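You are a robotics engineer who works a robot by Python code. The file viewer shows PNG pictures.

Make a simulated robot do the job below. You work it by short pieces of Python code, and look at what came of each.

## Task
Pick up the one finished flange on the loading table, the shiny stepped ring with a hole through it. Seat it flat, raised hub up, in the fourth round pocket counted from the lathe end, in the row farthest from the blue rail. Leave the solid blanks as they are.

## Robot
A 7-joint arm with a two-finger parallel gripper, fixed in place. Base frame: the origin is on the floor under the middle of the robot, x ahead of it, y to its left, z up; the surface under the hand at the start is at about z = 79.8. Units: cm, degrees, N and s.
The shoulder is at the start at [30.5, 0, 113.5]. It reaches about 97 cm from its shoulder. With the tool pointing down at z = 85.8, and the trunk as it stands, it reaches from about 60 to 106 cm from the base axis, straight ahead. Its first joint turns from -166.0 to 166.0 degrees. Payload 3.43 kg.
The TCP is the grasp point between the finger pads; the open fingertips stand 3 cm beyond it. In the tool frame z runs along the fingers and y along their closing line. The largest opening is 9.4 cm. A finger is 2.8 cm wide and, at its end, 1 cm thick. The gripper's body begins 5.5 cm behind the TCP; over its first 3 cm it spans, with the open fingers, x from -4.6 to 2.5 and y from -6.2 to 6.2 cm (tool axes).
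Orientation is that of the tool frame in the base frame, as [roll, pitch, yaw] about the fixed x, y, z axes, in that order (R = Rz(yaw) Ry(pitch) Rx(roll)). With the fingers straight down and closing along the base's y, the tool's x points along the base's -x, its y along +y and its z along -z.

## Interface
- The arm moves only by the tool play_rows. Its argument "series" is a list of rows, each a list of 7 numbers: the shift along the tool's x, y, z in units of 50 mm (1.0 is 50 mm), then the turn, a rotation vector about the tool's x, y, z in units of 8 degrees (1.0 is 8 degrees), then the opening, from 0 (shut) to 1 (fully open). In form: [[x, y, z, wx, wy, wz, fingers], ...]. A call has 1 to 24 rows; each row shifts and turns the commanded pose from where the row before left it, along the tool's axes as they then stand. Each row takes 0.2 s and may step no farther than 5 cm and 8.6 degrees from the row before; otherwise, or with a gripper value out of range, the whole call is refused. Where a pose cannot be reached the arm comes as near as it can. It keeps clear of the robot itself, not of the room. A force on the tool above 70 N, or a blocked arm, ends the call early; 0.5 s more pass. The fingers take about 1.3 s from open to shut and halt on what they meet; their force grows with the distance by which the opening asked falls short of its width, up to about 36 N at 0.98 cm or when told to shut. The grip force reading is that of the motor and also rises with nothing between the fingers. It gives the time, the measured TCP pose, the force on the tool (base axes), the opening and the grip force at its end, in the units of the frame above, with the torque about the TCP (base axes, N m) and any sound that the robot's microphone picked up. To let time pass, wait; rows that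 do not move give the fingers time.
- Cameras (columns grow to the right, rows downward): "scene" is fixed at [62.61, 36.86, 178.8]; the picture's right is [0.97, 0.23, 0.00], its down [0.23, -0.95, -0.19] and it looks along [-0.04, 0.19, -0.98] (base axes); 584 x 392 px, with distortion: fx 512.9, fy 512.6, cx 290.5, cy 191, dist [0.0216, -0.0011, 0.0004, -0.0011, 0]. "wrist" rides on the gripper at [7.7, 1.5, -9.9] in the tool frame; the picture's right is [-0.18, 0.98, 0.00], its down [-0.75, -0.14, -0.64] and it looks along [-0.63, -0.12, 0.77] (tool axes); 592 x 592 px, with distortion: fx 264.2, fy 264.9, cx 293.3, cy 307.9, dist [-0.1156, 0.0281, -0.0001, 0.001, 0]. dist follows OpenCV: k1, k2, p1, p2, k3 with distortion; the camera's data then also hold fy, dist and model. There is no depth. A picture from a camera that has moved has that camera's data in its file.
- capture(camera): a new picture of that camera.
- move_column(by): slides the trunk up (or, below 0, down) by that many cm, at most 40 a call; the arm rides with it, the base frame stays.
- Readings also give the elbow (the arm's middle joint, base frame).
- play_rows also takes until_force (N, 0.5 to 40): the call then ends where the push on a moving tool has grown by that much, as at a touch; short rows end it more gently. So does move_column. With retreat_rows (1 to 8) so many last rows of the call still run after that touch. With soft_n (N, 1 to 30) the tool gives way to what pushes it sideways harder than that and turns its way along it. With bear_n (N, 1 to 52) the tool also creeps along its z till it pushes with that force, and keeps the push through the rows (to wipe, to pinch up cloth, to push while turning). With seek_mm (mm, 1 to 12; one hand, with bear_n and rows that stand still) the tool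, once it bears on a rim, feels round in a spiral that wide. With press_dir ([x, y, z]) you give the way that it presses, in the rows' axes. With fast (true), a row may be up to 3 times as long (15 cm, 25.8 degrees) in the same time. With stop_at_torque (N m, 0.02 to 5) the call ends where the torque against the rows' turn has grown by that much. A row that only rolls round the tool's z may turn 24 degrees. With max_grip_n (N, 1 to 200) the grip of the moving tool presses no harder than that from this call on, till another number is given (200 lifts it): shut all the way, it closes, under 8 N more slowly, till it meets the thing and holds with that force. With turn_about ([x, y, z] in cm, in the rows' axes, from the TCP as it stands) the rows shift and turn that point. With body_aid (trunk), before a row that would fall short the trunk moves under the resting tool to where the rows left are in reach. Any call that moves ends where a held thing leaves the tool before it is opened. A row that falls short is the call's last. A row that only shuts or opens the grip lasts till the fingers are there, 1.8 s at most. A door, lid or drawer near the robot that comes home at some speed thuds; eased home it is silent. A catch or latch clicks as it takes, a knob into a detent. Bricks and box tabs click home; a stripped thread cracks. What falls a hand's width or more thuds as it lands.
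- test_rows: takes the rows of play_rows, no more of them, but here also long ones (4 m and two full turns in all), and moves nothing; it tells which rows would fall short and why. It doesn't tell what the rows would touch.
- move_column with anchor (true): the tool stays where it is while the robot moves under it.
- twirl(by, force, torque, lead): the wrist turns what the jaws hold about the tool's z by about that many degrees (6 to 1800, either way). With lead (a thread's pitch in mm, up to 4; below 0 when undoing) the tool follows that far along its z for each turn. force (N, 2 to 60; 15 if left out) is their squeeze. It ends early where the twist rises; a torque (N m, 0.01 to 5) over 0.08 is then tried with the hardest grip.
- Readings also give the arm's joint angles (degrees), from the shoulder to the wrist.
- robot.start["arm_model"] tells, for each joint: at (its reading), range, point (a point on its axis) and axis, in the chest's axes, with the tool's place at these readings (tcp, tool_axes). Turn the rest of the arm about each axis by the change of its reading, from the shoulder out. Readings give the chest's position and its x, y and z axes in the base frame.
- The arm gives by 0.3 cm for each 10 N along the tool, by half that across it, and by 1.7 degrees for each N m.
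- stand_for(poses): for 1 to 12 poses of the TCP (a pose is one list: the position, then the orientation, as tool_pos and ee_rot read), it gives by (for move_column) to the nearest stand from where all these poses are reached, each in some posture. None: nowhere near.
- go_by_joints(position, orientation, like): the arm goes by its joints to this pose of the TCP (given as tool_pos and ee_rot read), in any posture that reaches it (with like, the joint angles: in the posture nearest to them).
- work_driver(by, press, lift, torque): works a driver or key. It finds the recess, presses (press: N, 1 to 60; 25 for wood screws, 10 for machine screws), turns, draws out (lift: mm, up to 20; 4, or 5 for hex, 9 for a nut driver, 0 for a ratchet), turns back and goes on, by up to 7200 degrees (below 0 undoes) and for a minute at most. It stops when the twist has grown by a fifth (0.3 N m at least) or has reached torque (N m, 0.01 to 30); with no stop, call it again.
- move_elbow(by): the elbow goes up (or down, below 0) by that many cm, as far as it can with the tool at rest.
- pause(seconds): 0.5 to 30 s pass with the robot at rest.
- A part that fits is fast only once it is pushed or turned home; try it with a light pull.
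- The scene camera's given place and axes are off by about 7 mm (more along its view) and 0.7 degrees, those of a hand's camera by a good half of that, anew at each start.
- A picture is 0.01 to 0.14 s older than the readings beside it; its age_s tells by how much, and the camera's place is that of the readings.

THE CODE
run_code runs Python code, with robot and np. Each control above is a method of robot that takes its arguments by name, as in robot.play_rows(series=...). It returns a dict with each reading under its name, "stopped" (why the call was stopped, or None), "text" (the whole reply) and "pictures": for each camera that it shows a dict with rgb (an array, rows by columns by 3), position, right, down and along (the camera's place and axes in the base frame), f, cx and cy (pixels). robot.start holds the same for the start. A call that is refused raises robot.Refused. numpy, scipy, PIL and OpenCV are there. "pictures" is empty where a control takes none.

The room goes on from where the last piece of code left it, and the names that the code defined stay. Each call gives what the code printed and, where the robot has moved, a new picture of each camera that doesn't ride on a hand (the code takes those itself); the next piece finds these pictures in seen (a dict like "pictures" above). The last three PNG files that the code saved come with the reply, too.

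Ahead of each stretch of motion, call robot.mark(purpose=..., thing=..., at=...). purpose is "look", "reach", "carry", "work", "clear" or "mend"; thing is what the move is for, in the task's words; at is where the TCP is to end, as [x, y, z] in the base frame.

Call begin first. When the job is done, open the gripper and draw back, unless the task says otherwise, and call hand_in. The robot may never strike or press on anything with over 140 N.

Request:
begin()

```text
The code runs in /workdir/runs/start0.
t: 0.0
tool_pos: [64.01, 27.43, 111.39]
ee_rot: [180.0, -0.1, -179.9]
contact_force: [0.1, 0.8, -0.3]
ft_torque: [-0.03, -0.03, -0.01]
finger_gap: 9.4
gripper_force: 0.1
joint angles: [13.6, 97.1, -66.1, 116.1, -72.4, 107.8, -73.3]
elbow: [69.98, -5.73, 120.01]
trunk travel left (down, up): [-25.0, 24.0]
chest position: [30.73, 0.05, 113.41]
chest axes: [[1.0, 0.0004, -0.0016], [-0.0004, 1.0, -0.0004], [0.0016, 0.0004, 1.0]]
at 0 s; pictures: scene
```

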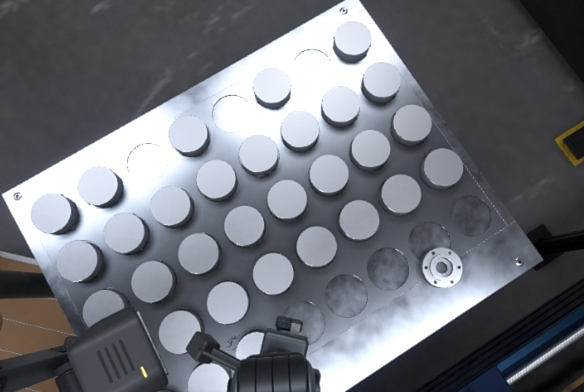

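```python
from PIL import Image
import cv2, json
print(robot.start.keys())
print(robot.start['text'])
print(robot.start['arm_model'])
s=robot.capture(camera='scene')
w=robot.capture(camera='wrist')
for r in (s,w):
    for k,p in r['pictures'].items():
        print(k,{a:b for a,b in p.items() if a!='rgb'})
S0=s['pictures']['scene']; W0=w['pictures']['wrist']
Image.fromarray(S0['rgb']).resize((584*3,392*3),Image.BICUBIC).save('s0.png')
Image.fromarray(W0['rgb']).resize((592*2,592*2),Image.BICUBIC).save('w0.png')
```

```text
dict_keys(['stopped', 'text', 't', 'tool_pos', 'ee_rot', 'contact_force', 'ft_torque', 'finger_gap', 'gripper_force', 'joint angles', 'elbow', 'trunk travel left (down, up)', 'chest position', 'chest axes', 'pictures', 'arm_model'])
t: 0.0
tool_pos: [64.01, 27.43, 111.39]
ee_rot: [180.0, -0.1, -179.9]
contact_force: [0.1, 0.8, -0.3]
ft_torque: [-0.03, -0.03, -0.01]
finger_gap: 9.4
gripper_force: 0.1
joint angles: [13.6, 97.1, -66.1, 116.1, -72.4, 107.8, -73.3]
elbow: [69.98, -5.73, 120.01]
trunk travel left (down, up): [-25.0, 24.0]
chest position: [30.73, 0.05, 113.41]
chest axes: [[1.0, 0.0004, -0.0016], [-0.0004, 1.0, -0.0004], [0.0016, 0.0004, 1.0]]
{'at': [13.62, 97.14, -66.1, 116.12, -72.39, 107.83, -73.25], 'range': [[-164.0, 164.0], [-84.0, 124.0], [-147.0, 147.0], [2.0, 147.0], [-164.0, 164.0], [-115.0, 115.0], [-172.0, 172.0]], 'point': [[-0.2, -0.05, 10.13], [-0.18, -0.05, 0.13], [11.47, -2.87, 1.65], [39.3, -5.95, 6.77], [39.81, 5.2, 11.4], [33.12, 27.33, 18.84], [33.13, 27.33, 11.84]], 'axis': [[0.0016, 0.0004, -1.0], [-0.2355, -0.9719, -0.0008], [0.9641, -0.2337, 0.1257], [-0.2073, -0.3674, 0.9067], [-0.2757, 0.9112, 0.3062], [-0.9574, -0.2889, -0.0023], [0.0022, 0.0006, -1.0]], 'slides': [False, False, False, False, False, False, False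], 'tcp': [33.16, 27.34, -1.66], 'tool_axes': [[-1.0, -0.0007, -0.0022], [-0.0007, 1.0, 0.0006], [0.0022, 0.0006, -1.0]]}
scene {'position': array([ 62.61,  36.86, 178.8 ]), 'right': array([0.9728, 0.2315, 0.    ]), 'down': array([ 0.2271, -0.9544, -0.1939]), 'along': array([-0.0449,  0.1886, -0.981 ]), 'f': 512.9, 'cx': 290.5, 'cy': 191.0, 'fy': 512.6, 'dist': array([ 0.0216, -0.0011,  0.0004, -0.0011,  0.    ]), 'model': 'radial', 'age_s': 0.078}
wrist {'position': array([ 56.31,  29.  , 121.37]), 'right': array([ 1.837e-01,  9.830e-01, -5.000e-04]), 'down': array([ 0.7546, -0.1406,  0.641 ]), 'along': array([ 0.63  , -0.1182, -0.7676]), 'f': 264.2, 'cx': 293.3, 'cy': 307.9, 'fy': 264.9, 'dist': array([-1.156e-01,  2.810e-02, -1.000e-04,  1.000e-03,  0.000e+00]), 'model': 'radial', 'age_s': 0.027}
at 0 s; pictures: s0.png, w0.png
```

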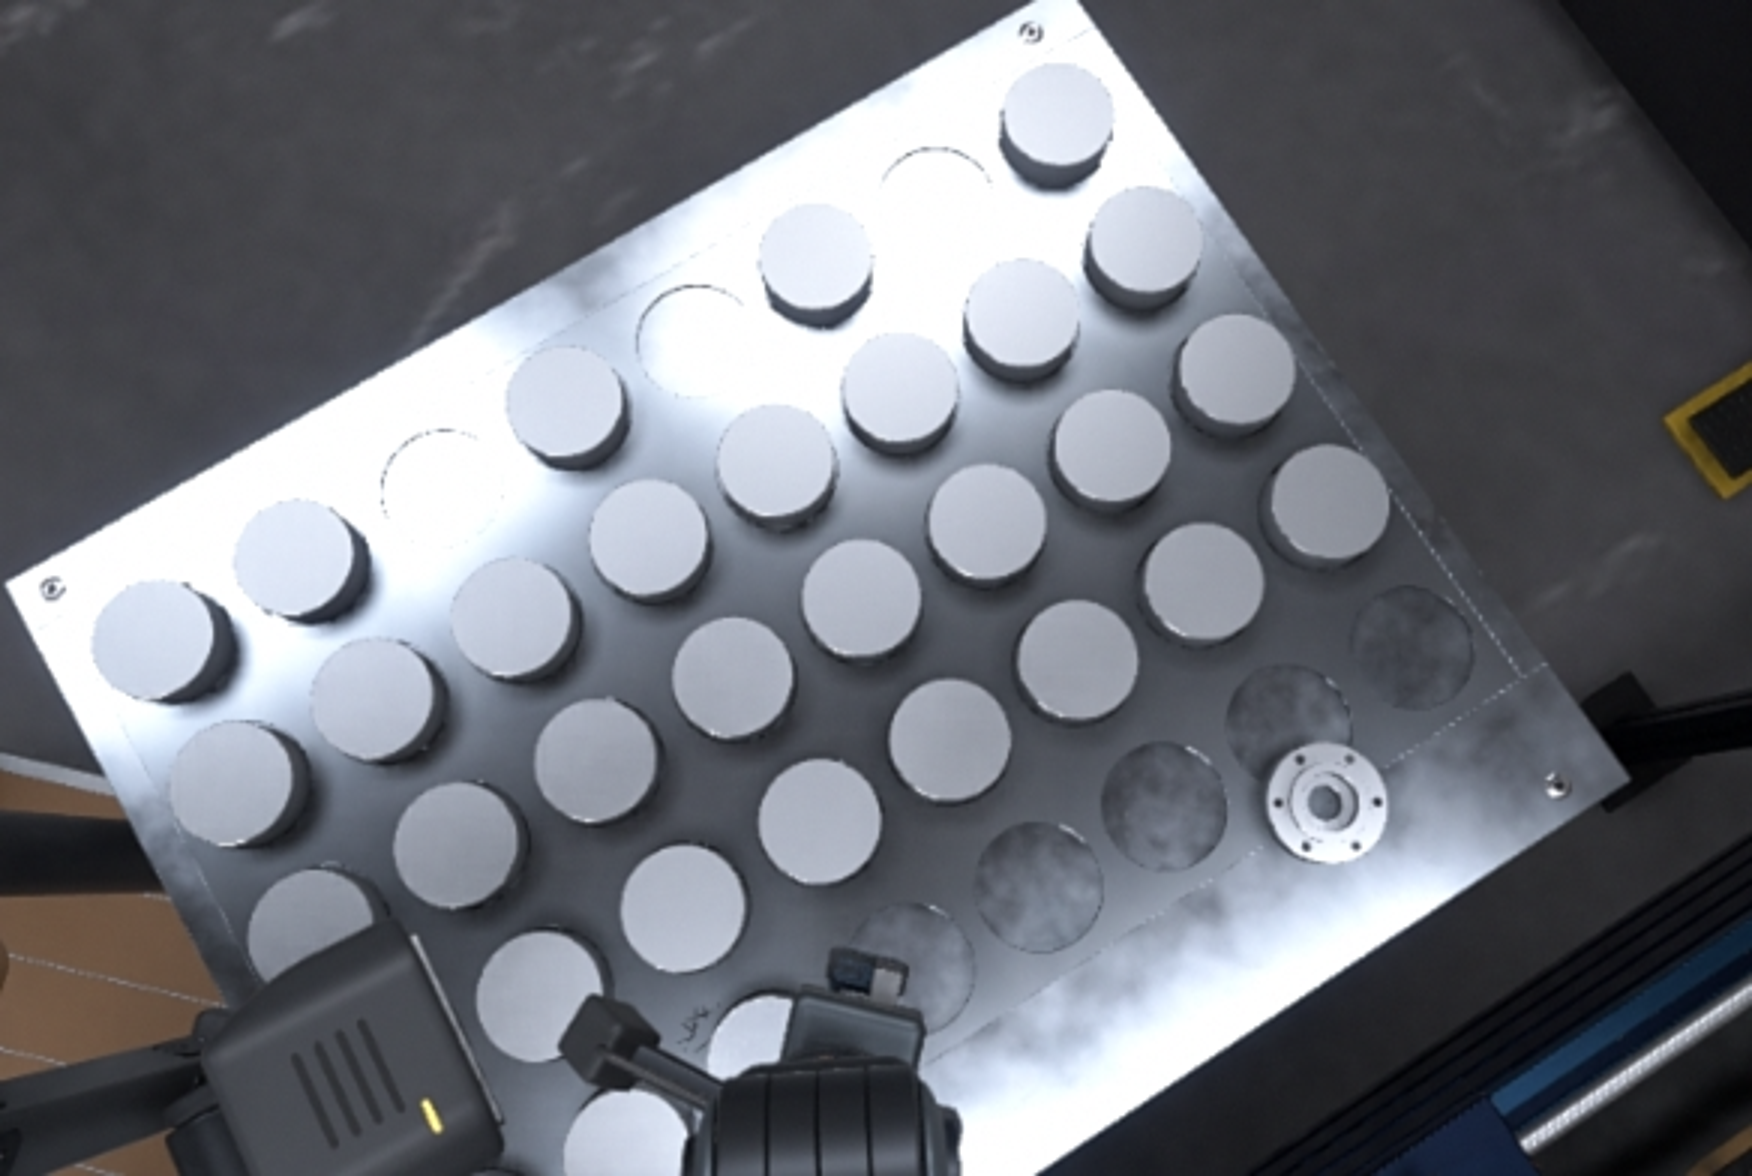

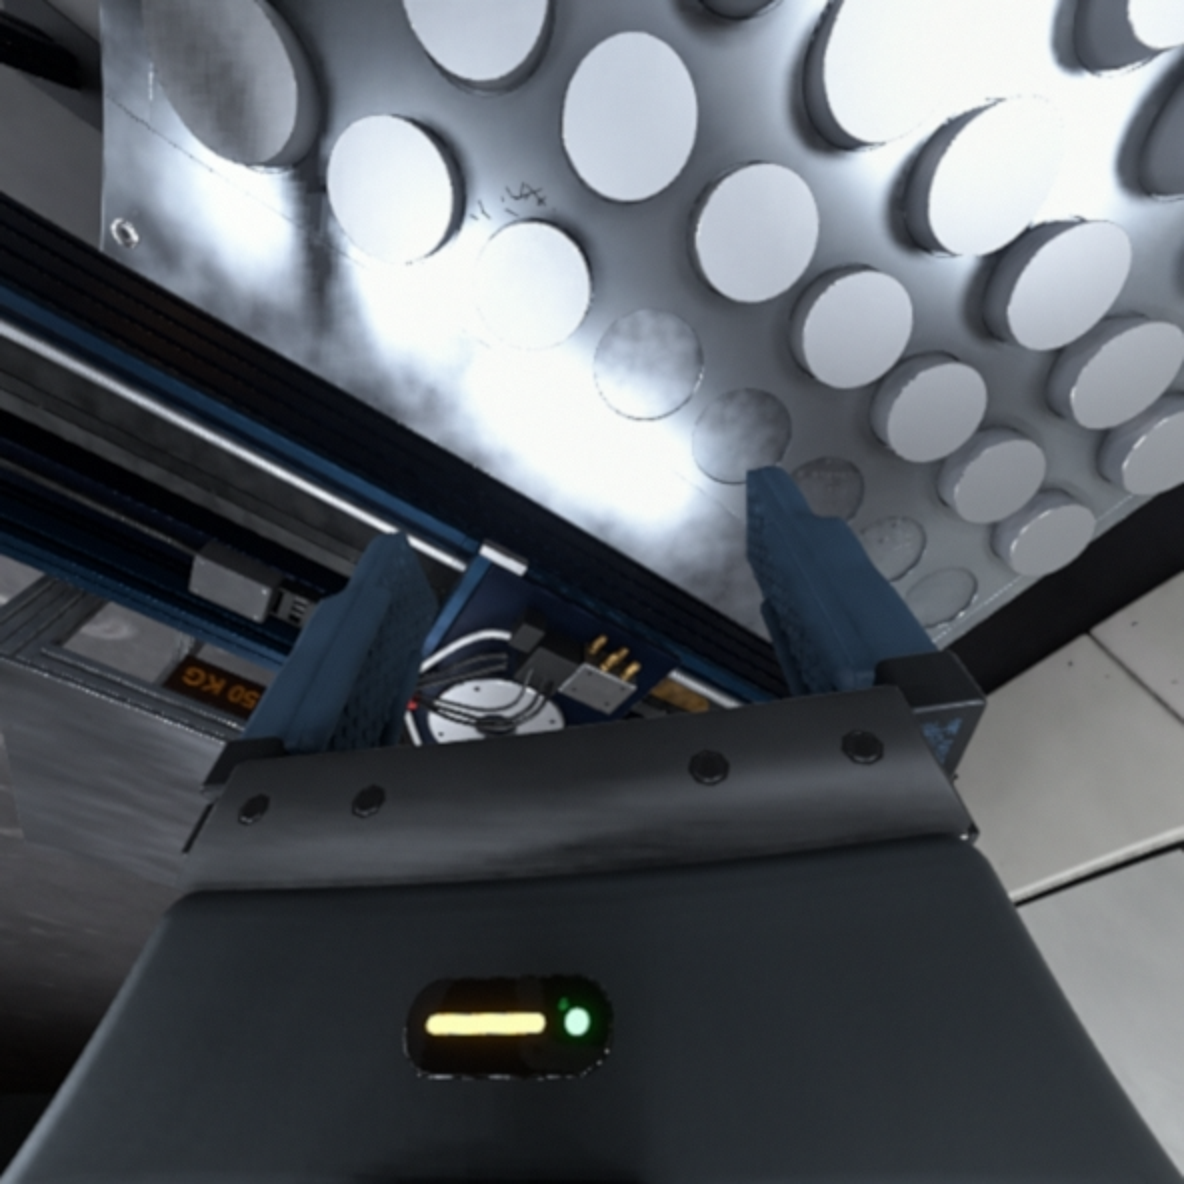

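```python
def crop(p,x0,y0,x1,y1,k,name,gamma=1.0):
    im=p['rgb'][y0:y1,x0:x1].astype(float)/255
    im=(im**gamma*255).astype(np.uint8)
    im=cv2.resize(im,None,fx=k,fy=k,interpolation=cv2.INTER_CUBIC)
    Image.fromarray(im).save(name)
def K(p): return np.array([[p['f'],0,p['cx']],[0,p['fy'],p['cy']],[0,0,1]])
def Rc(p):
    R=np.array([p['right'],p['down'],p['along']]).T
    u,_,vt=np.linalg.svd(R); return u@vt
def ray(p,uv):
    uv=np.array(uv,float).reshape(-1,1,2)
    n=cv2.undistortPointsIter(uv,K(p),np.array(p['dist']),None,None,(cv2.TERM_CRITERIA_COUNT|cv2.TERM_CRITERIA_EPS,100,1e-9)).reshape(-1,2)
    return np.c_[n,np.ones(len(n))]@Rc(p).T
def onz(p,uv,z):
    d=ray(p,uv); o=np.array(p['position'])
    return o+d*((z-o[2])/d[:,2])[:,None]
def proj(p,P):
    P=(np.array(P,float).reshape(-1,3)-p['position'])@Rc(p)
    return cv2.projectPoints(P,np.zeros(3),np.zeros(3),K(p),np.array(p['dist']))[0].reshape(-1,2)
# average several frames
fr=[robot.capture(camera='scene')['pictures']['scene']['rgb'].astype(float) for _ in range(6)]
SA=dict(S0); SA['rgb']=np.mean(fr,0).round().astype(np.uint8)
crop(SA,402,222,482,302,12,'a.png')
crop(SA,165,55,305,165,8,'b.png',2.5)
print(onz(S0,[[442.4,267.4]],81.8),onz(S0,[[231.7,113.4]],79.8))
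for uv in [(1411,648),(1288,725),(1164,805),(1039,887),(910,968),(695,340),(441,487),(937,200)]:
    print(uv,onz(S0,[(np.array(uv)-1)/3],79.8).round(2))
for uv in [(942,596),(888,548),(741,436),(648,363)]:
    print(uv,onz(W0,[(np.array(uv)-.5)/2],79.8).round(2))
```

```text
[[89.17711557 47.91916976 81.8       ]] [[42.77915892 68.74059224 79.8       ]]
(1411, 648) [[93.19 59.22 79.8 ]]
(1288, 725) [[86.35 52.45 79.8 ]]
(1164, 805) [[79.6  45.61 79.8 ]]
(1039, 887) [[72.94 38.76 79.8 ]]
(910, 968) [[66.16 32.07 79.8 ]]
(695, 340) [[42.69 68.81 79.8 ]]
(441, 487) [[28.95 55.   79.8 ]]
(937, 200) [[56.33 82.47 79.8 ]]
(942, 596) [[94.5  59.45 79.8 ]]
(888, 548) [[87.35 52.46 79.8 ]]
(741, 436) [[74.02 38.37 79.8 ]]
(648, 363) [[67.09 31.58 79.8 ]]
at 0 s; pictures: a.png, b.png
```

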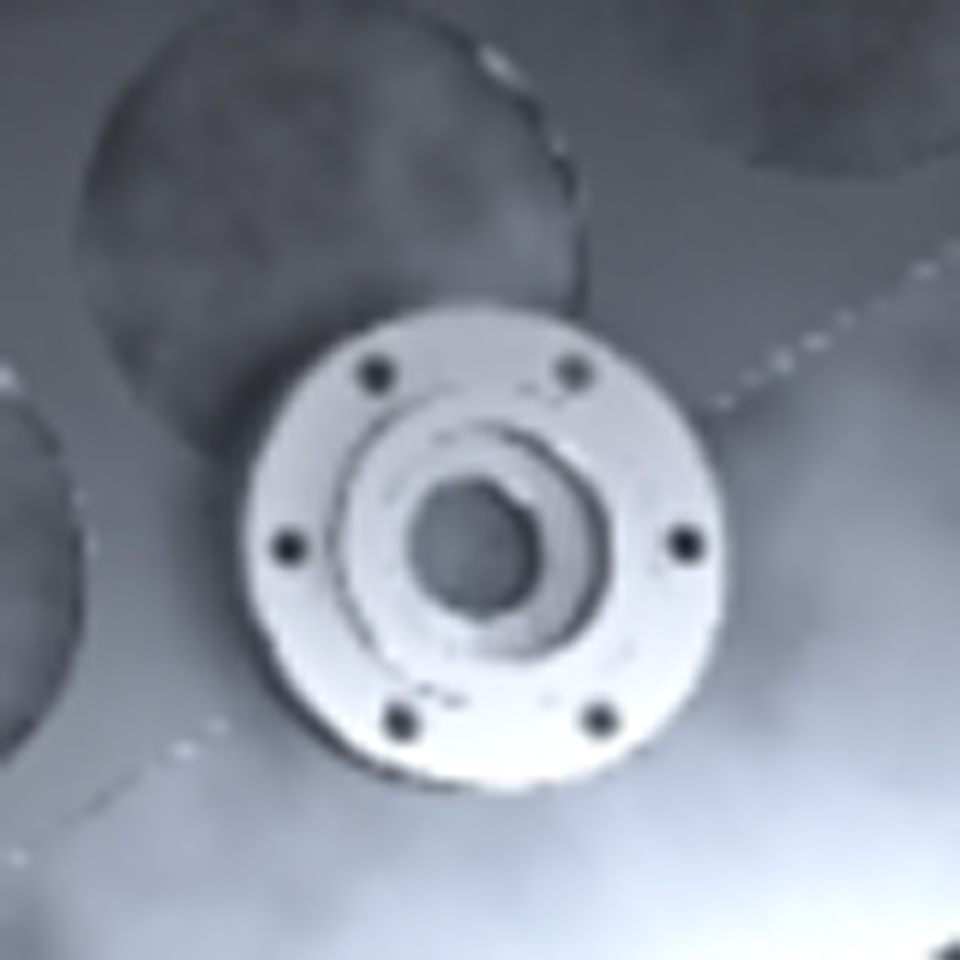

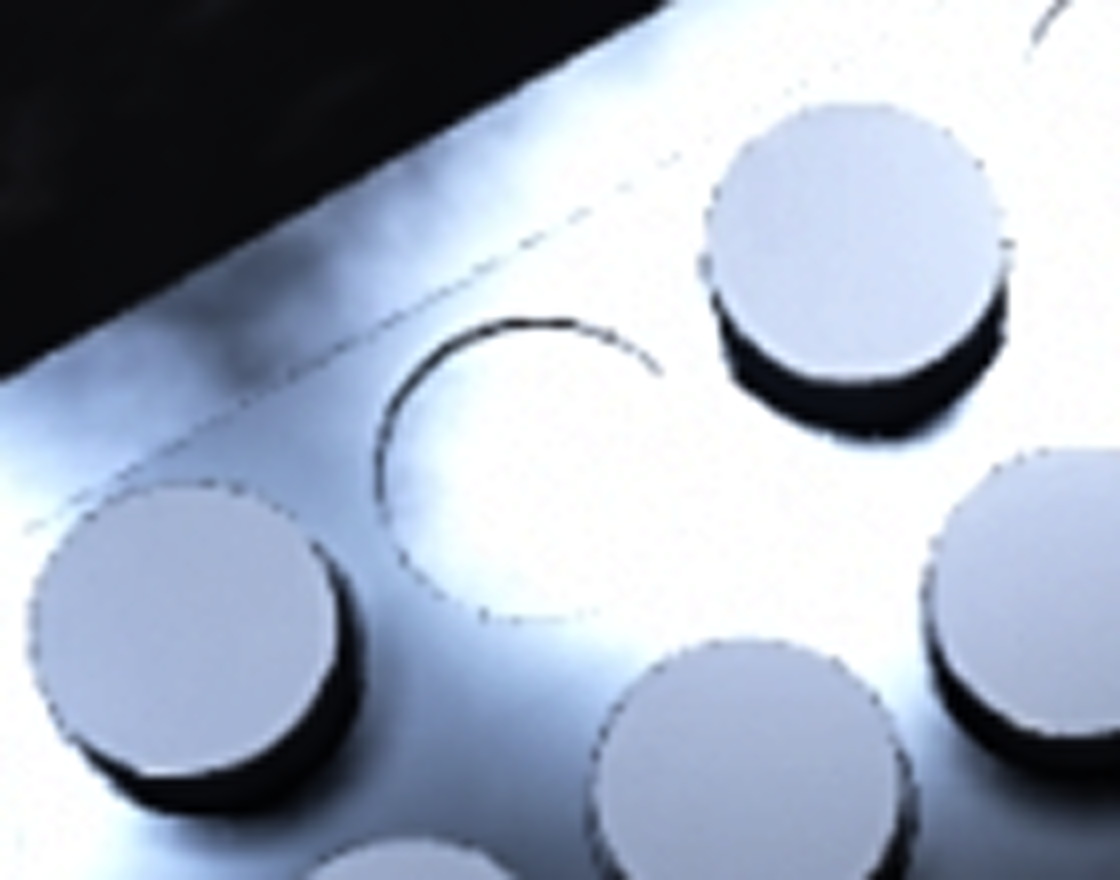

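```python
from scipy.spatial.transform import Rotation as Rot
tops={(0,0):(1057,117),(0,2):(815,258),(0,4):(565,403),(0,6):(294,556),(0,7):(152,640),(1,0):(1143,241),(1,1):(1021,315),(1,2):(899,388),(1,3):(776,463),(1,4):(648,537),(1,5):(513,617),(1,6):(373,697),(1,7):(232,783),(2,0):(1236,371),(2,1):(1112,446),(2,2):(987,521),(2,3):(861,597),(2,4):(732,677),(2,5):(596,760),(2,6):(456,844),(3,0):(1329,502),(3,1):(1203,581),(3,2):(1077,659),(3,3):(949,739),(3,4):(819,821),(3,5):(683,907),(3,6):(540,994)}
for k,uv in tops.items(): print(k,onz(S0,[(np.array(uv)-1)/3],82.8)[0].round(2))
print('post',onz(S0,[[540,238]],79.8),'corner',onz(S0,[[543,259],[2,194],[359,0]],79.8))
for P in ([[89.3,47.9,83.2,180,0,180]],[[42.7,68.8,83,180,0,180]],[[89.3,47.9,83.2,180,0,180],[88,47.9,95,180,0,180],[42.7,68.8,83,180,0,180],[42.7,68.8,100,180,0,180]]):
    print(robot.stand_for(poses=P)['text'])
```

```text
(0, 0) [63.05 88.79 82.8 ]
(0, 2) [49.57 75.2  82.8 ]
(0, 4) [36.18 61.72 82.8 ]
(0, 6) [22.22 47.96 82.8 ]
(0, 7) [15.26 40.77 82.8 ]
(1, 0) [70.47 81.41 82.8 ]
(1, 1) [63.7  74.48 82.8 ]
(1, 2) [57.04 67.74 82.8 ]
(1, 3) [50.47 60.98 82.8 ]
(1, 4) [43.72 54.34 82.8 ]
(1, 5) [36.78 47.37 82.8 ]
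(1, 6) [29.71 40.49 82.8 ]
(1, 7) [22.87 33.41 82.8 ]
(2, 0) [78.17 73.95 82.8 ]
(2, 1) [71.33 67.11 82.8 ]
(2, 2) [64.55 60.38 82.8 ]
(2, 3) [57.85 53.7  82.8 ]
(2, 4) [51.17 46.87 82.8 ]
(2, 5) [44.26 39.9  82.8 ]
(2, 6) [37.3  32.99 82.8 ]
(3, 0) [85.61 66.68 82.8 ]
(3, 1) [78.74 59.74 82.8 ]
(3, 2) [71.99 52.99 82.8 ]
(3, 3) [65.28 46.23 82.8 ]
(3, 4) [58.61 39.46 82.8 ]
(3, 5) [51.79 32.53 82.8 ]
(3, 6) [44.74 25.63 82.8 ]
post [[106.95337026  58.05072058  79.8       ]] corner [[108.05895815  54.18908083  79.8       ]
 [  3.51749375  42.31024777  79.8       ]
 [ 62.65770985  99.39696795  79.8       ]]
by: None
by: -10.0
by: None
at 0 s; pictures: scene
```

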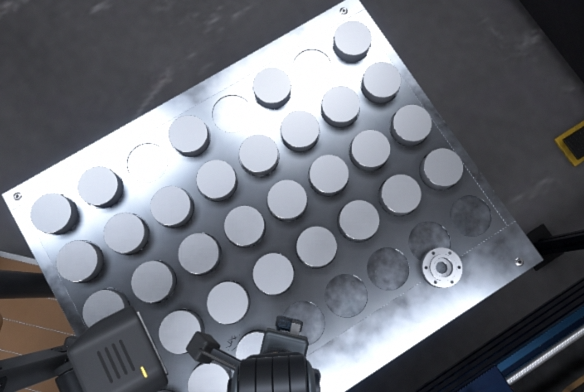

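```python
def Rt(az,lean):
    # az: azimuth of the tool's -x (outward) direction; lean: fingers tilt outward
    R0=Rot.from_euler('xyz',[180,0,180+az],degrees=True)
    return R0*Rot.from_euler('y',-lean,degrees=True)
def eul(R): return R.as_euler('xyz',degrees=True)
print(Rt(39,10).as_matrix().round(3))
for lean in (4,6,8,10,12,15,20):
    out=[]
    for P in ([(89.3,47.9,83.2,39)],[(42.7,68.8,83,90)],[(89.3,47.9,83.2,39),(87,46,95,39),(42.7,68.8,83,90),(42.7,68.8,95,90)]):
        out.append(robot.stand_for(poses=[list(p[:3])+list(eul(Rt(p[3],lean))) for p in P])['text'])
    print(lean,out)
state=robot.start
def cur(r=None):
    r=r or state
    return np.array(r['tool_pos'],float),Rot.from_euler('xyz',r['ee_rot'],degrees=True)
def mkrows(p0,R0,poses,g):
    rows=[];p,R=p0,R0
    for i,(q,Q) in enumerate(poses):
        gg=g[i] if hasattr(g,'__len__') else g
        rows.append([float(v) for v in list(R.inv().apply(np.array(q)-p)/5)+list((R.inv()*Q).as_rotvec(degrees=True)/8)+[gg]])
        p,R=np.array(q,float),Q
    return rows
p0,R0=cur()
for lean in (0,6,10,15):
    r=robot.test_rows(series=mkrows(p0,R0,[((87,46,95),Rt(39,lean)),((89.3,47.9,83.2),Rt(39,lean)),((89.3,47.9,93),Rt(39,lean)),((66,60,95),Rt(65,lean)),((42.7,68.8,93),Rt(90,lean)),((42.7,68.8,83),Rt(90,lean))],1))
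    print(lean,r['text'])
```

```text
[[-0.765 -0.629  0.135]
 [-0.62   0.777  0.109]
 [-0.174  0.    -0.985]]
4 ['by: None', 'by: -10.0', 'by: None']
6 ['by: None', 'by: -10.0', 'by: None']
8 ['by: None', 'by: -10.0', 'by: None']
10 ['by: -10.0', 'by: -10.0', 'by: -10.0']
12 ['by: -10.0', 'by: -10.0', 'by: 0.0']
15 ['by: -10.0', 'by: -10.0', 'by: 0.0']
20 ['by: -10.0', 'by: -10.0', 'by: 0.0']
0 would fall short: row 5, 6 (row 5: the arm would meet the robot's body; short by 13.5 cm and 13.0 degrees; another posture of the arm reaches the last pose; with body_aid the robot looks for a place from which the rows are in reach)
6 would fall short: row 5, 6 (row 5: the arm would meet the robot's body; short by 9.7 cm and 10.0 degrees; another posture of the arm reaches the last pose; with body_aid the robot looks for a place from which the rows are in reach)
10 would fall short: row 5, 6 (row 5: the arm would meet the robot's body; short by 6.9 cm and 7.0 degrees; another posture of the arm reaches the last pose; with body_aid the robot looks for a place from which the rows are in reach)
15 would fall short: row 5, 6 (row 5: the arm would meet the robot's body; short by 4.0 cm and 4.0 degrees; another posture of the arm reaches the last pose; with body_aid the robot looks for a place from which the rows are in reach)
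at 0 s; pictures: scene
```

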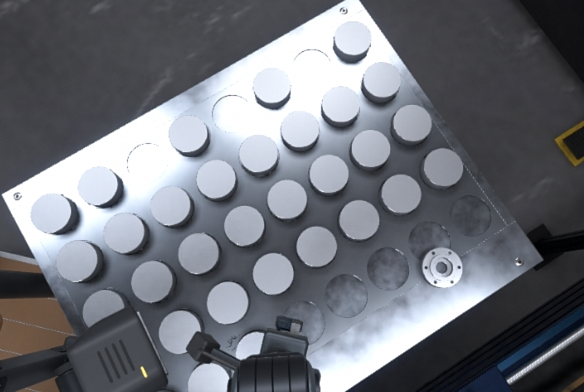

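```python
crop(SA,0,230,260,392,6,'a.png',0.6)
import re,time
def T(poses,g=1):
    p0,R0=cur()
    return robot.test_rows(series=mkrows(p0,R0,poses,g))['text']
t=time.time()
for z in (85,95,105,115,125):
    print(z,T([((64,27.4,z),R0)]+[((x,27.4,z),R0) for x in np.arange(62,30,-2)]))
print(time.time()-t)
for z in (85,95,105,115,125):
    print(z,T([((64,45,z),R0)]+[((x,45,z),R0) for x in np.arange(62,20,-2)]))
```

```text
85 would fall short: row 10, 11, 12, 13, 14, 15, 16, 17 (row 10: the arm would meet the robot's body; short by 1.3 cm and 0.0 degrees; the last pose is in reach with the trunk moved by 5.0 cm; with body_aid the robot looks for a place from which the rows are in reach)
95 would fall short: row 7, 8, 9, 10, 11, 12, 13, 14, 15, 16, 17 (row 7: the arm would meet the robot's body; short by 2.0 cm and 0.0 degrees; the last pose is in reach with the trunk moved by 15.0 cm; with body_aid the robot looks for a place from which the rows are in reach)
105 would fall short: row 4, 5, 6, 7, 8, 9, 10, 11, 12, 13, 14, 15, 16, 17 (row 4: the arm would meet the robot's body; short by 0.4 cm and 0.0 degrees; no clear posture reaches the last pose from here; it does with the tool turned by [-21.0, -21.0, 0.0] degrees about the base axes; with body_aid the robot looks for a place from which the rows are in reach)
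115 would fall short: row 6, 7, 8, 9, 10, 11, 12, 13, 14, 15, 16, 17 (row 6: the arm would meet the robot's body; short by 0.8 cm and 0.0 degrees; no clear posture reaches the last pose from here; it does with the tool turned by [-30.0, 0.0, 0.0] degrees about the base axes; with body_aid the robot looks for a place from which the rows are in reach)
125 would fall short: row 8, 9, 10, 11, 12, 13, 14, 15, 16, 17 (row 8: the arm would meet the robot's body; short by 0.8 cm and 0.0 degrees; no clear posture reaches the last pose from here; with body_aid the robot looks for a place from which the rows are in reach)
2.0701842308044434
85 would fall short: row 20, 21, 22 (row 20: the arm would meet the robot's body; short by 1.0 cm and 0.0 degrees; the last pose is in reach with the trunk moved by 5.0 cm; with body_aid the robot looks for a place from which the rows are in reach)
95 would fall short: row 20, 21, 22 (row 20: the arm would meet the robot's body; short by 1.5 cm and 0.0 degrees; the last pose is in reach with the trunk moved by -10.0 cm; with body_aid the robot looks for a place from which the rows are in reach)
105 would fall short: row 20, 21, 22 (row 20: the arm would meet the robot's body; short by 0.7 cm and 0.0 degrees; another posture of the arm reaches the last pose; with body_aid the robot looks for a place from which the rows are in reach)
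115 would fall short: row 21, 22 (row 21: the arm would meet the robot's body; short by 2.0 cm and 0.0 degrees; the last pose is in reach with the trunk moved by 5.0 cm; with body_aid the robot looks for a place from which the rows are in reach)
125 would fall short: row 20, 21, 22 (row 20: the arm would meet the robot's body; short by 1.7 cm and 0.0 degrees; the last pose is in reach with the trunk moved by 15.0 cm; with body_aid the robot looks for a place from which the rows are in reach)
at 0 s; pictures: scene, a.png
```

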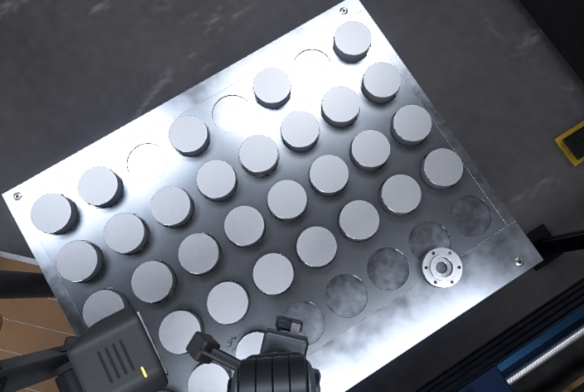

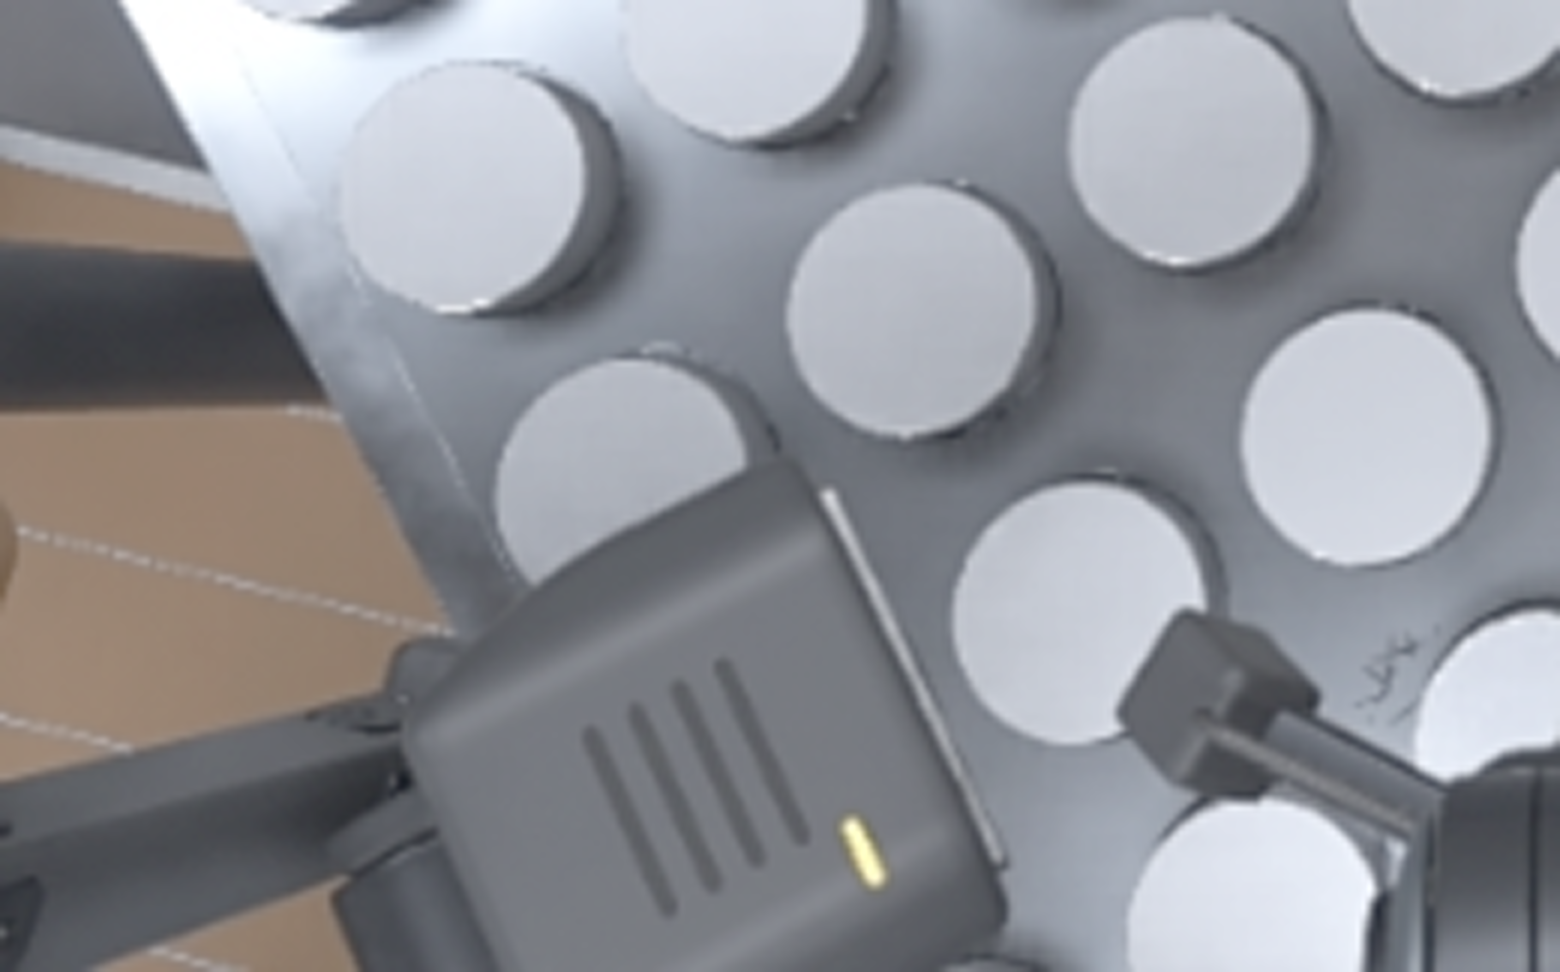

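```python
r=robot.test_rows(series=[[0,0,0.1,0,0,0,1]]); print(r)
def short(t):
    if 'fall short' not in t or t.startswith('no') : return 'OK '+t[:30]
    m=re.search(r'row ([\d, ]+) \(row \d+: ([^;]*); short by ([\d.]+)',t)
    return m.groups() if m else t
def path(lean,h,azp=39,azt=90,zc=89):
    P=[((87,46,93),azp),((89.3,47.9,83.2),azp),((89.3,47.9,zc),azp),((74,55,zc+1),azp+(azt-azp)/3),((58,62,zc+1),azp+(azt-azp)*2/3),((42.7,68.8,zc),azt),((42.7,68.8,83),azt),((42.7,68.8,92),azt)]
    return [((p[0],p[1],p[2]-h),Rt(a,lean)) for p,a in P]
for h in (-15,-10,-5,0,5,10):
    for lean in (8,12,16,20):
        print(h,lean,short(T(path(lean,h))))
```

```text
{'stopped': None, 'text': 'every row is in reach', 'every row is in reach': '', 'pictures': {}}
-15 8 ('6, 7, 8', "the arm would meet the robot's body", '15.2')
-15 12 ('6, 7, 8', "the arm would meet the robot's body", '12.6')
-15 16 ('6, 7, 8', "the arm would meet the robot's body", '10.8')
-15 20 ('6, 7, 8', "the arm would meet the robot's body", '8.7')
-10 8 ('6, 7, 8', "the arm would meet the robot's body", '13.5')
-10 12 ('6, 7, 8', "the arm would meet the robot's body", '11.4')
-10 16 ('6, 7, 8', "the arm would meet the robot's body", '9.2')
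-10 20 ('6, 7, 8', "the arm would meet the robot's body", '7.0')
-5 8 ('6, 7, 8', "the arm would meet the robot's body", '8.3')
-5 12 ('6, 7, 8', "the arm would meet the robot's body", '5.3')
-5 16 ('6, 7, 8', "the arm would meet the robot's body", '3.6')
-5 20 ('6, 7, 8', "the arm would meet the robot's body", '1.7')
0 8 ('6, 7, 8', "the arm would meet the robot's body", '7.0')
0 12 ('6, 7, 8', "the arm would meet the robot's body", '5.1')
0 16 ('6, 7, 8', "the arm would meet the robot's body", '3.2')
0 20 ('6, 7, 8', "the arm would meet the robot's body", '1.6')
5 8 ('6, 7, 8', "the arm would meet the robot's body", '7.5')
5 12 ('6, 7, 8', "the arm would meet the robot's body", '5.5')
5 16 ('6, 7, 8', "the arm would meet the robot's body", '3.6')
5 20 ('6, 7, 8', "the arm would meet the robot's body", '1.9')
10 8 ('6, 7, 8', "the arm would meet the robot's body", '9.5')
10 12 ('6, 7, 8', "the arm would meet the robot's body", '8.0')
10 16 ('6, 7, 8', "the arm would meet the robot's body", '6.1')
10 20 ('6, 7, 8', "the arm would meet the robot's body", '4.3')
at 0 s; pictures: scene
```

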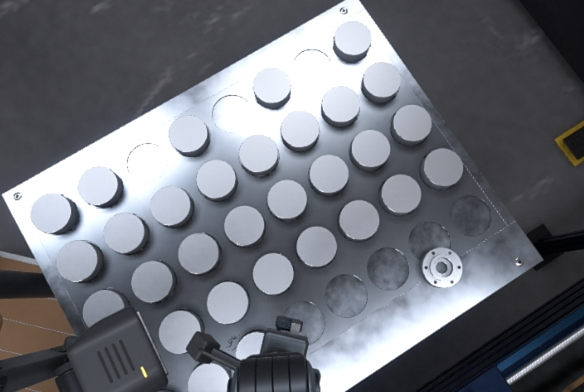

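```python
AM=robot.start['arm_model']
q0=np.array(AM['at']); PT=np.array(AM['point']); AX=np.array(AM['axis']); AX/=np.linalg.norm(AX,axis=1)[:,None]
RG=np.array(AM['range']); CH=np.array(robot.start['chest position']); CA=np.array(robot.start['chest axes'])
TA=np.array(AM['tool_axes']).T
def fk(q,h=0):
    R=np.eye(3);t=np.zeros(3);pts=[];axs=[]
    for i in range(7):
        pts.append(R@PT[i]+t); axs.append(R@AX[i])
        Ri=Rot.from_rotvec(AX[i]*np.radians(q[i]-q0[i])).as_matrix()
        t=t+R@(PT[i]-Ri@PT[i]); R=R@Ri
    B=CA.T; o=CH+[0,0,h]
    return B@(R@AM['tcp']+t)+o, B@R@TA, np.array(pts)@B.T+o, np.array(axs)@B.T
print(fk(q0)[0],fk(q0)[2])
from scipy.optimize import least_squares
def ik(p,R,q3,h=0,seed=None):
    s=np.array(q0 if seed is None else seed,float)
    idx=[0,1,3,4,5,6]
    def f(x):
        q=s.copy();q[idx]=x;q[2]=q3
        P,M,_,_=fk(q,h)
        return np.r_[P-p,20*Rot.from_matrix(M@R.as_matrix().T).as_rotvec()]
    lo=np.full(6,-400.);hi=np.full(6,400.);lo[2]=2
    r=least_squares(f,s[idx],bounds=(lo,hi))
    q=s.copy();q[idx]=r.x;q[2]=q3
    return q,np.abs(r.fun).max()
np.set_printoptions(precision=2,suppress=True,linewidth=160)
for name,p,az in (('pre',(86,45,93),39),('pick',(89.3,47.9,83.2),39),('place',(42.7,68.8,83),90)):
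  for lean in (12,):
    s=None
    for q3 in (-45,-66,-90,-105,-120,-135,-145):
        q,e=ik(np.array(p),Rt(az,lean),q3,0,s); s=q
        print(name,lean,q.round(0),round(e,2),'elbow',fk(q)[2][3].round(1))
for lean in (16,20,24,28):
    print(lean,[ (a,short(T(path(lean,0,azt=a)))) for a in (70,90,105,165,180)])
```

```text
[ 63.876408  27.4026   111.686008] [[ 3.05462280e+01  3.97200000e-03  1.23540340e+02]
 [ 3.05502280e+01 -2.00000000e-05  1.13540308e+02]
 [ 4.22037880e+01 -2.81475200e+00  1.15042796e+02]
 [ 7.00432120e+01 -5.88157200e+00  1.20119500e+02]
 [ 7.05561600e+01  5.27048400e+00  1.24744224e+02]
 [ 6.38692120e+01  2.74007840e+01  1.32186076e+02]
 [ 6.38680120e+01  2.73979880e+01  1.25186060e+02]]
pre 12 [ -17.   66.  -45.   69. -139.  106. -156.] 0.0 elbow [65.9 13.6 99.4]
pre 12 [ -10.   75.  -66.   69. -120.   96. -148.] 0.0 elbow [ 68.7  10.3 104.7]
pre 12 [  -7.   90.  -90.   69.  -98.   80. -143.] 0.0 elbow [ 70.1   8.7 113.2]
pre 12 [  -8.   99. -105.   69.  -84.   70. -143.] 0.0 elbow [ 69.6   9.3 118.7]
pre 12 [ -12.  107. -120.   69.  -69.   60. -145.] 0.0 elbow [ 68.2  11.1 123.5]
pre 12 [ -17.  114. -135.   69.  -54.   52. -151.] 0.0 elbow [ 66.1  13.7 127.1]
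pre 12 [ -21.  117. -145.   69.  -43.   48. -156.] 0.0 elbow [ 64.6  15.6 128.9]
pick 12 [ -23.   65.  -45.   50. -143.   91. -163.] 0.0 elbow [64.1 17.1 98.7]
pick 12 [ -18.   71.  -66.   50. -124.   84. -157.] 0.0 elbow [ 66.3  15.2 102.1]
pick 12 [ -16.   81.  -90.   50. -102.   74. -152.] 0.0 elbow [ 67.8  14.5 107.3]
pick 12 [ -16.   88. -105.   50.  -88.   66. -152.] 0.0 elbow [ 68.   15.  110.8]
pick 12 [ -19.   93. -120.   50.  -73.   59. -153.] 0.0 elbow [ 67.6  16.3 114. ]
pick 12 [ -23.   98. -135.   50.  -56.   53. -157.] 0.0 elbow [ 66.6  18.1 116.7]
pick 12 [ -26.  101. -145.   50.  -45.   49. -160.] 0.0 elbow [ 65.7  19.6 118.1]
place 12 [ -56.   55.  -45.   71. -144.  100. -169.] 0.0 elbow [47.5 30.4 92.9]
place 12 [ -49.   65.  -66.   71. -127.   91. -160.] 0.0 elbow [52.2 30.3 97.7]
place 12 [ -46.   79.  -90.   71. -106.   76. -152.] 0.0 elbow [ 55.4  31.  106. ]
place 12 [ -47.   89. -105.   71.  -92.   65. -150.] 0.0 elbow [ 55.3  32.  111.8]
place 12 [ -51.   98. -120.   71.  -78.   54. -152.] 0.0 elbow [ 53.4  33.2 117.1]
place 12 [ -56.  105. -135.   71.  -61.   45. -156.] 0.0 elbow [ 50.3  34.5 121.3]
place 12 [ -61.  109. -145.   71.  -49.   40. -162.] 0.0 elbow [ 47.7  35.3 123.4]
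16 [(70, ('6, 7, 8', "the arm would meet the robot's body", '4.7')), (90, ('6, 7, 8', "the arm would meet the robot's body", '3.2')), (105, ('6, 7, 8', "the arm would meet the robot's body", '2.7')), (165, ('5, 6, 7, 8', 'joint 7 at its end (1 is at the shoulder)', '16.9')), (180, ('4, 5, 6, 7, 8', 'joint 7 at its end (1 is at the shoulder)', '2.5'))]
20 [(70, ('6, 7, 8', "the arm would meet the robot's body", '3.8')), (90, ('6, 7, 8', "the arm would meet the robot's body", '1.6')), (105, ('6, 7, 8', "the arm would meet the robot's body", '0.8')), (165, ('5, 6, 7, 8', 'joint 7 at its end (1 is at the shoulder)', '15.0')), (180, ('4, 5, 6, 7, 8', 'joint 7 at its end (1 is at the shoulder)', '1.8'))]
24 [(70, ('6, 7, 8', "the arm would meet the robot's body", '2.4')), (90, ('7', "the arm would meet the robot's body", '3.0')), (105, 'OK every row is in reach'), (165, ('5, 6, 7, 8', 'joint 7 at its end (1 is at the shoulder)', '15.1')), (180, ('4, 5, 6, 7, 8', 'joint 7 at its end (1 is at the shoulder)', '1.2'))]
28 [(70, ('6, 7, 8', "the arm would meet the robot's body", '1.3')), (90, 'OK every row is in reach'), (105, 'OK every row is in reach'), (165, ('5, 6, 7, 8', 'joint 7 at its end (1 is at the shoulder)', '14.6')), (180, ('4, 5, 6, 7, 8', 'joint 7 at its end (1 is at the shoulder)', '0.7'))]
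at 0 s; pictures: scene
```

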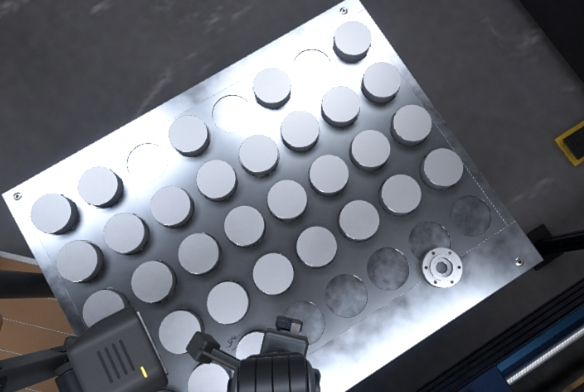

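```python
def path2(lean,h,azp=39,azt=90,zc=89,h2=None):
    h2=h if h2 is None else h2
    P=[((75,36,102),(azp-180)/2,h),((87,46,93),azp-180,h),((89.3,47.9,83.2),azp-180,h),((89.3,47.9,zc),azp-180,h),((74,55,zc+1),azp+(azt-azp)/3-180,h2),((58,62,zc+1),azp+(azt-azp)*2/3-180,h2),((42.7,68.8,zc),azt-180,h2),((42.7,68.8,83),azt-180,h2),((42.7,68.8,92),azt-180,h2)]
    return [((p[0],p[1],p[2]-hh),Rt(a,-lean)) for p,a,hh in P]
for h in (-5,0,5,10):
    for lean in (8,12,16,20,24):
        print(h,lean,short(T(path2(lean,min(h,0),h2=h))))
for lean in (0,6,12,18):
  for flip in (0,1):
    print(lean,flip,[robot.stand_for(poses=[[42.7,68.8,z]+list(eul(Rt(90-180*flip,lean*(1-2*flip))))])['text'] for z in (83,88,93)])
```

```text
-5 8 ('7, 8, 9', "the arm would meet the robot's body", '7.6')
-5 12 ('7, 8, 9', "the arm would meet the robot's body", '5.6')
-5 16 ('7, 8, 9', "the arm would meet the robot's body", '3.7')
-5 20 ('7, 8, 9', "the arm would meet the robot's body", '2.1')
-5 24 ('9', "the arm would meet the robot's body", '3.0')
0 8 ('7, 8, 9', "the arm would meet the robot's body", '7.1')
0 12 ('7, 8, 9', "the arm would meet the robot's body", '5.1')
0 16 ('7, 8, 9', "the arm would meet the robot's body", '3.3')
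0 20 ('7, 8, 9', "the arm would meet the robot's body", '1.6')
0 24 ('8', "the arm would meet the robot's body", '4.0')
5 8 ('7, 8, 9', "the arm would meet the robot's body", '7.8')
5 12 ('7, 8, 9', "the arm would meet the robot's body", '5.8')
5 16 ('7, 8, 9', "the arm would meet the robot's body", '3.9')
5 20 ('7, 8, 9', "the arm would meet the robot's body", '2.1')
5 24 ('7, 8, 9', "the arm would meet the robot's body", '0.4')
10 8 ('7, 8, 9', "the arm would meet the robot's body", '8.8')
10 12 ('7, 8, 9', "the arm would meet the robot's body", '6.7')
10 16 ('7, 8, 9', "the arm would meet the robot's body", '5.1')
10 20 ('7, 8, 9', "the arm would meet the robot's body", '3.9')
10 24 ('7, 8, 9', "the arm would meet the robot's body", '1.7')
0 0 ['by: -10.0', 'by: 0.0', 'by: 0.0']
0 1 ['by: -10.0', 'by: 0.0', 'by: 0.0']
6 0 ['by: -10.0', 'by: 0.0', 'by: 0.0']
6 1 ['by: -10.0', 'by: 0.0', 'by: 0.0']
12 0 ['by: -10.0', 'by: 0.0', 'by: 0.0']
12 1 ['by: -10.0', 'by: 0.0', 'by: 0.0']
18 0 ['by: -10.0', 'by: 0.0', 'by: 0.0']
18 1 ['by: -10.0', 'by: 0.0', 'by: 0.0']
at 0 s; pictures: scene
```

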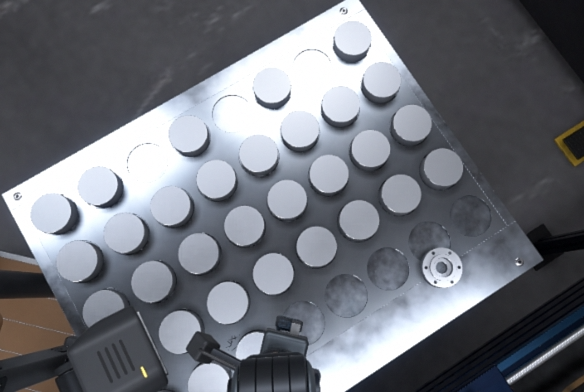

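```python
def first(t):
    if 'every row' in t: return None,None,''
    m=re.search(r'\(row (\d+): ([^;]*); short by ([\d.]+)',t)
    return int(m.group(1)),float(m.group(3)),m.group(2)
def probe(via,a,b,R,n=20,g=0):
    pts=[np.array(a)+(np.array(b)-np.array(a))*k/n for k in range(n+1)]
    t=T(via+[(p,R) for p in pts],g)
    k,d,why=first(t)
    if k is None: return 'free'
    k-=1+len(via)
    if k<0: return 'via fail '+why
    u=(np.array(b)-a)/np.linalg.norm(np.array(b)-a)
    return (pts[k]-u*d).round(1).tolist(),why[-12:]
Rd=Rt(0,0)
for y in (18,24,30,36):
    print('top y',y,[probe([((64,27,140),Rd)],(x,y,140),(x,y,100),Rd) for x in (30,36,42,48)])
```

```text
top y 18 ["via fail the arm would meet the robot's body", "via fail the arm would meet the robot's body", "via fail the arm would meet the robot's body", "via fail the arm would meet the robot's body"]
top y 24 ["via fail the arm would meet the robot's body", "via fail the arm would meet the robot's body", "via fail the arm would meet the robot's body", "via fail the arm would meet the robot's body"]
top y 30 ["via fail the arm would meet the robot's body", "via fail the arm would meet the robot's body", "via fail the arm would meet the robot's body", "via fail the arm would meet the robot's body"]
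top y 36 ["via fail the arm would meet the robot's body", "via fail the arm would meet the robot's body", "via fail the arm would meet the robot's body", "via fail the arm would meet the robot's body"]
at 0 s; pictures: scene
```

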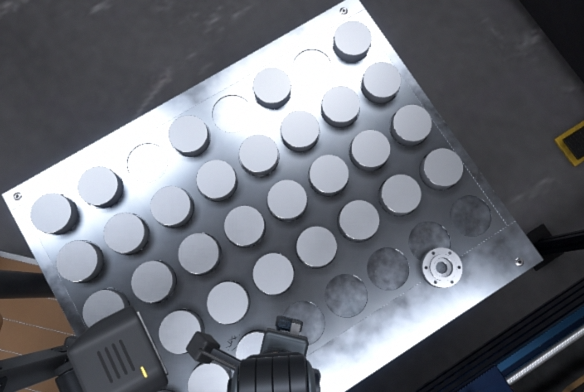

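```python
print(T([((64,27.4,z),Rd) for z in range(112,150,2)],0))
# fingers level, pointing to azimuth 160 (lean 90)
for z in (96,102,108,114,120,126,132,138):
    R1=Rt(20,0)
    # tool z toward azimuth a, level; camera above
    out=[]
    for a,tg in ((150,(40,24)),):
        zt=np.array([np.cos(np.radians(a)),np.sin(np.radians(a)),0]); 
        xt=np.cross([0,0,1.],zt)*-1; yt=np.cross(zt,xt)
        Rl=Rot.from_matrix(np.c_[xt,yt,zt])
        b=np.array([*tg,z])+zt*10; s=b-zt*36
        out.append(probe([((70,20,112),Rd)],s,b,Rl,n=18))
    print(z,out)
```

```text
would fall short: row 11, 12, 13, 14, 15, 16, 17, 18, 19 (row 11: the arm would meet the robot's body; short by 1.2 cm and 0.0 degrees; the last pose is in reach with the trunk moved by 20.0 cm; with body_aid the robot looks for a place from which the rows are in reach)
96 ['free']
102 [([47.8, 19.5, 102.0], "robot's body")]
108 [([47.8, 19.5, 108.0], "robot's body")]
114 [([50.7, 17.8, 114.0], "robot's body")]
120 [([47.8, 19.5, 120.0], "robot's body")]
126 [([50.5, 18.0, 126.0], "robot's body")]
132 [([35.8, 26.4, 132.0], "robot's body")]
138 [([77.3, 2.5, 138.0], "robot's body")]
at 0 s; pictures: scene
```

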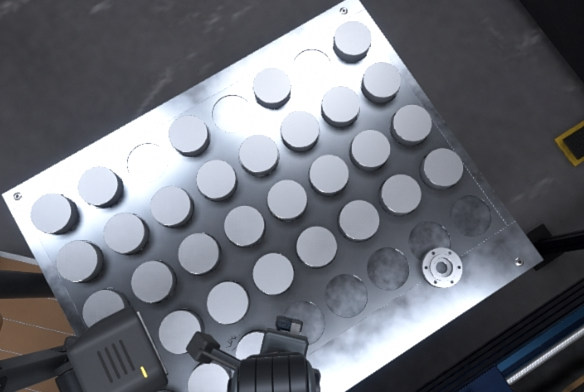

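```python
def Rf(az,lean): return Rt(az-180,-lean)
print('low elbow')
for h in (0,5,10,15,20):
    o=[]
    for lean in (10,16):
        P=[((75,30,100),Rt(-70,0)),((75,25,60),Rf(39,lean)),((60,35,45),Rf(60,lean)),((42.7,50,45),Rf(90,lean)),((42.7,60,58),Rf(90,lean)),((42.7,68.8,83-h),Rf(90,lean)),((42.7,68.8,88-h),Rf(90,lean))]
        o.append(short(T(P)))
    print(h,o)
print('margin in -x at the pocket, elbow beside the head')
for az in (90,100,110):
    for lean in (22,25,28,31):
        o=[]
        for z in (83.2,88):
            via=[((75,36,102),Rt(-70,-10)),((87,46,93),Rf(39,lean)),((88,47,83.5),Rf(39,lean)),((88,47,90),Rf(39,lean)),((66,58,90),Rf(65,lean))]
            R=Rf(az,lean); off=-R.apply([0,0,2.5]); off[2]=0
            r=probe(via,np.array((48.7,68.8,z))+off,np.array((34.7,68.8,z))+off,R,n=14,g=0.8)
            o.append(r if isinstance(r,str) else round(42.7+off[0]-r[0][0],1))
        print(az,lean,o)
```

```text
low elbow
0 [('6, 7', "the arm would meet the robot's body", '12.2'), ('6, 7', "the arm would meet the robot's body", '10.8')]
5 [('6, 7', "the arm would meet the robot's body", '9.8'), ('6, 7', "the arm would meet the robot's body", '7.7')]
10 [('6, 7', "the arm would meet the robot's body", '8.7'), ('6', "the arm would meet the robot's body", '4.2')]
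15 [('6', "the arm would meet the robot's body", '5.6'), ('6', "the arm would meet the robot's body", '2.1')]
20 [('6', "the arm would meet the robot's body", '5.6'), ('6', "the arm would meet the robot's body", '0.8')]
margin in -x at the pocket, elbow beside the head
90 22 [np.float64(-0.4), np.float64(0.6)]
90 25 [np.float64(1.8), np.float64(2.6)]
90 28 [np.float64(3.5), np.float64(4.1)]
90 31 [np.float64(4.0), np.float64(5.5)]
100 22 [np.float64(1.0), np.float64(2.0)]
100 25 [np.float64(3.2), np.float64(4.0)]
100 28 [np.float64(5.0), np.float64(6.0)]
100 31 [np.float64(6.6), np.float64(7.4)]
110 22 [np.float64(1.7), np.float64(2.5)]
110 25 [np.float64(4.1), np.float64(5.0)]
110 28 [np.float64(6.2), np.float64(7.0)]
110 31 [np.float64(7.0), 'free']
at 0 s; pictures: scene
```

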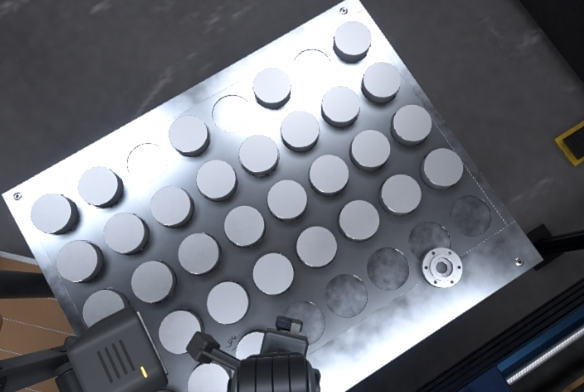

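```python
LEAN=25
def ease(n,a=0.2):
    # trapezoid progress, n steps
    t=(np.arange(n)+.5)/n
    v=np.minimum(1,np.minimum(t,1-t)/a); s=np.cumsum(v); return s/s[-1]
def play(poses,g,**kw):
    global state
    p0,R0=cur()
    rows=mkrows(p0,R0,poses,g)
    t=robot.test_rows(series=rows)['text']
    if 'every row' not in t:
        print('NOT RUN',t); return None
    state=robot.play_rows(series=rows,**kw); print(state['text']); return state
VIEWS=[]
def wcap(n=4):
    c=[robot.capture(camera='wrist')['pictures']['wrist'] for _ in range(n)]
    p=dict(c[-1]); p['rgb']=np.mean([x['rgb'].astype(float) for x in c],0).round().astype(np.uint8)
    p['tcp'],p['R']=cur(); VIEWS.append(p); return p
W0=wcap()
p0,R0=cur()
A=np.array([81.0,40.8,94.0])
s=ease(22,0.18)
poses=[(p0+(A-p0)*np.array([u,u,u**1.3]),Rt(-141*u,-LEAN*u)) for u in s]
rows=np.array(mkrows(p0,R0,poses,1)); print(np.linalg.norm(rows[:,3:6],axis=1).max()*8)
robot.mark(purpose='reach',thing='finished flange',at=A.tolist())
if play(poses,1):
    W1=wcap()
    Image.fromarray(W1['rgb']).resize((1184,1184),Image.BICUBIC).save('w1.png')
```

```text
7.937503870626559
t: 5.5
tool_pos: [80.92, 40.72, 94.31]
ee_rot: [179.8, -25.1, 39.3]
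contact_force: [0.0, 0.5, 0.6]
ft_torque: [0.0, 0.01, -0.01]
finger_gap: 9.4
gripper_force: 0.1
joint angles: [5.9, 97.3, -97.7, 97.9, -105.1, 66.9, 57.8]
elbow: [70.95, -0.32, 118.08]
joints allow a turn about the tool's z of: [150.0, -230.0]
trunk travel left (down, up): [-25.0, 24.0]
chest position: [30.58, 0.11, 113.15]
chest axes: [[1.0, 0.0001, -0.0017], [-0.0001, 1.0, -0.0006], [0.0017, 0.0006, 1.0]]
at 5 s; pictures: scene, w1.png
```

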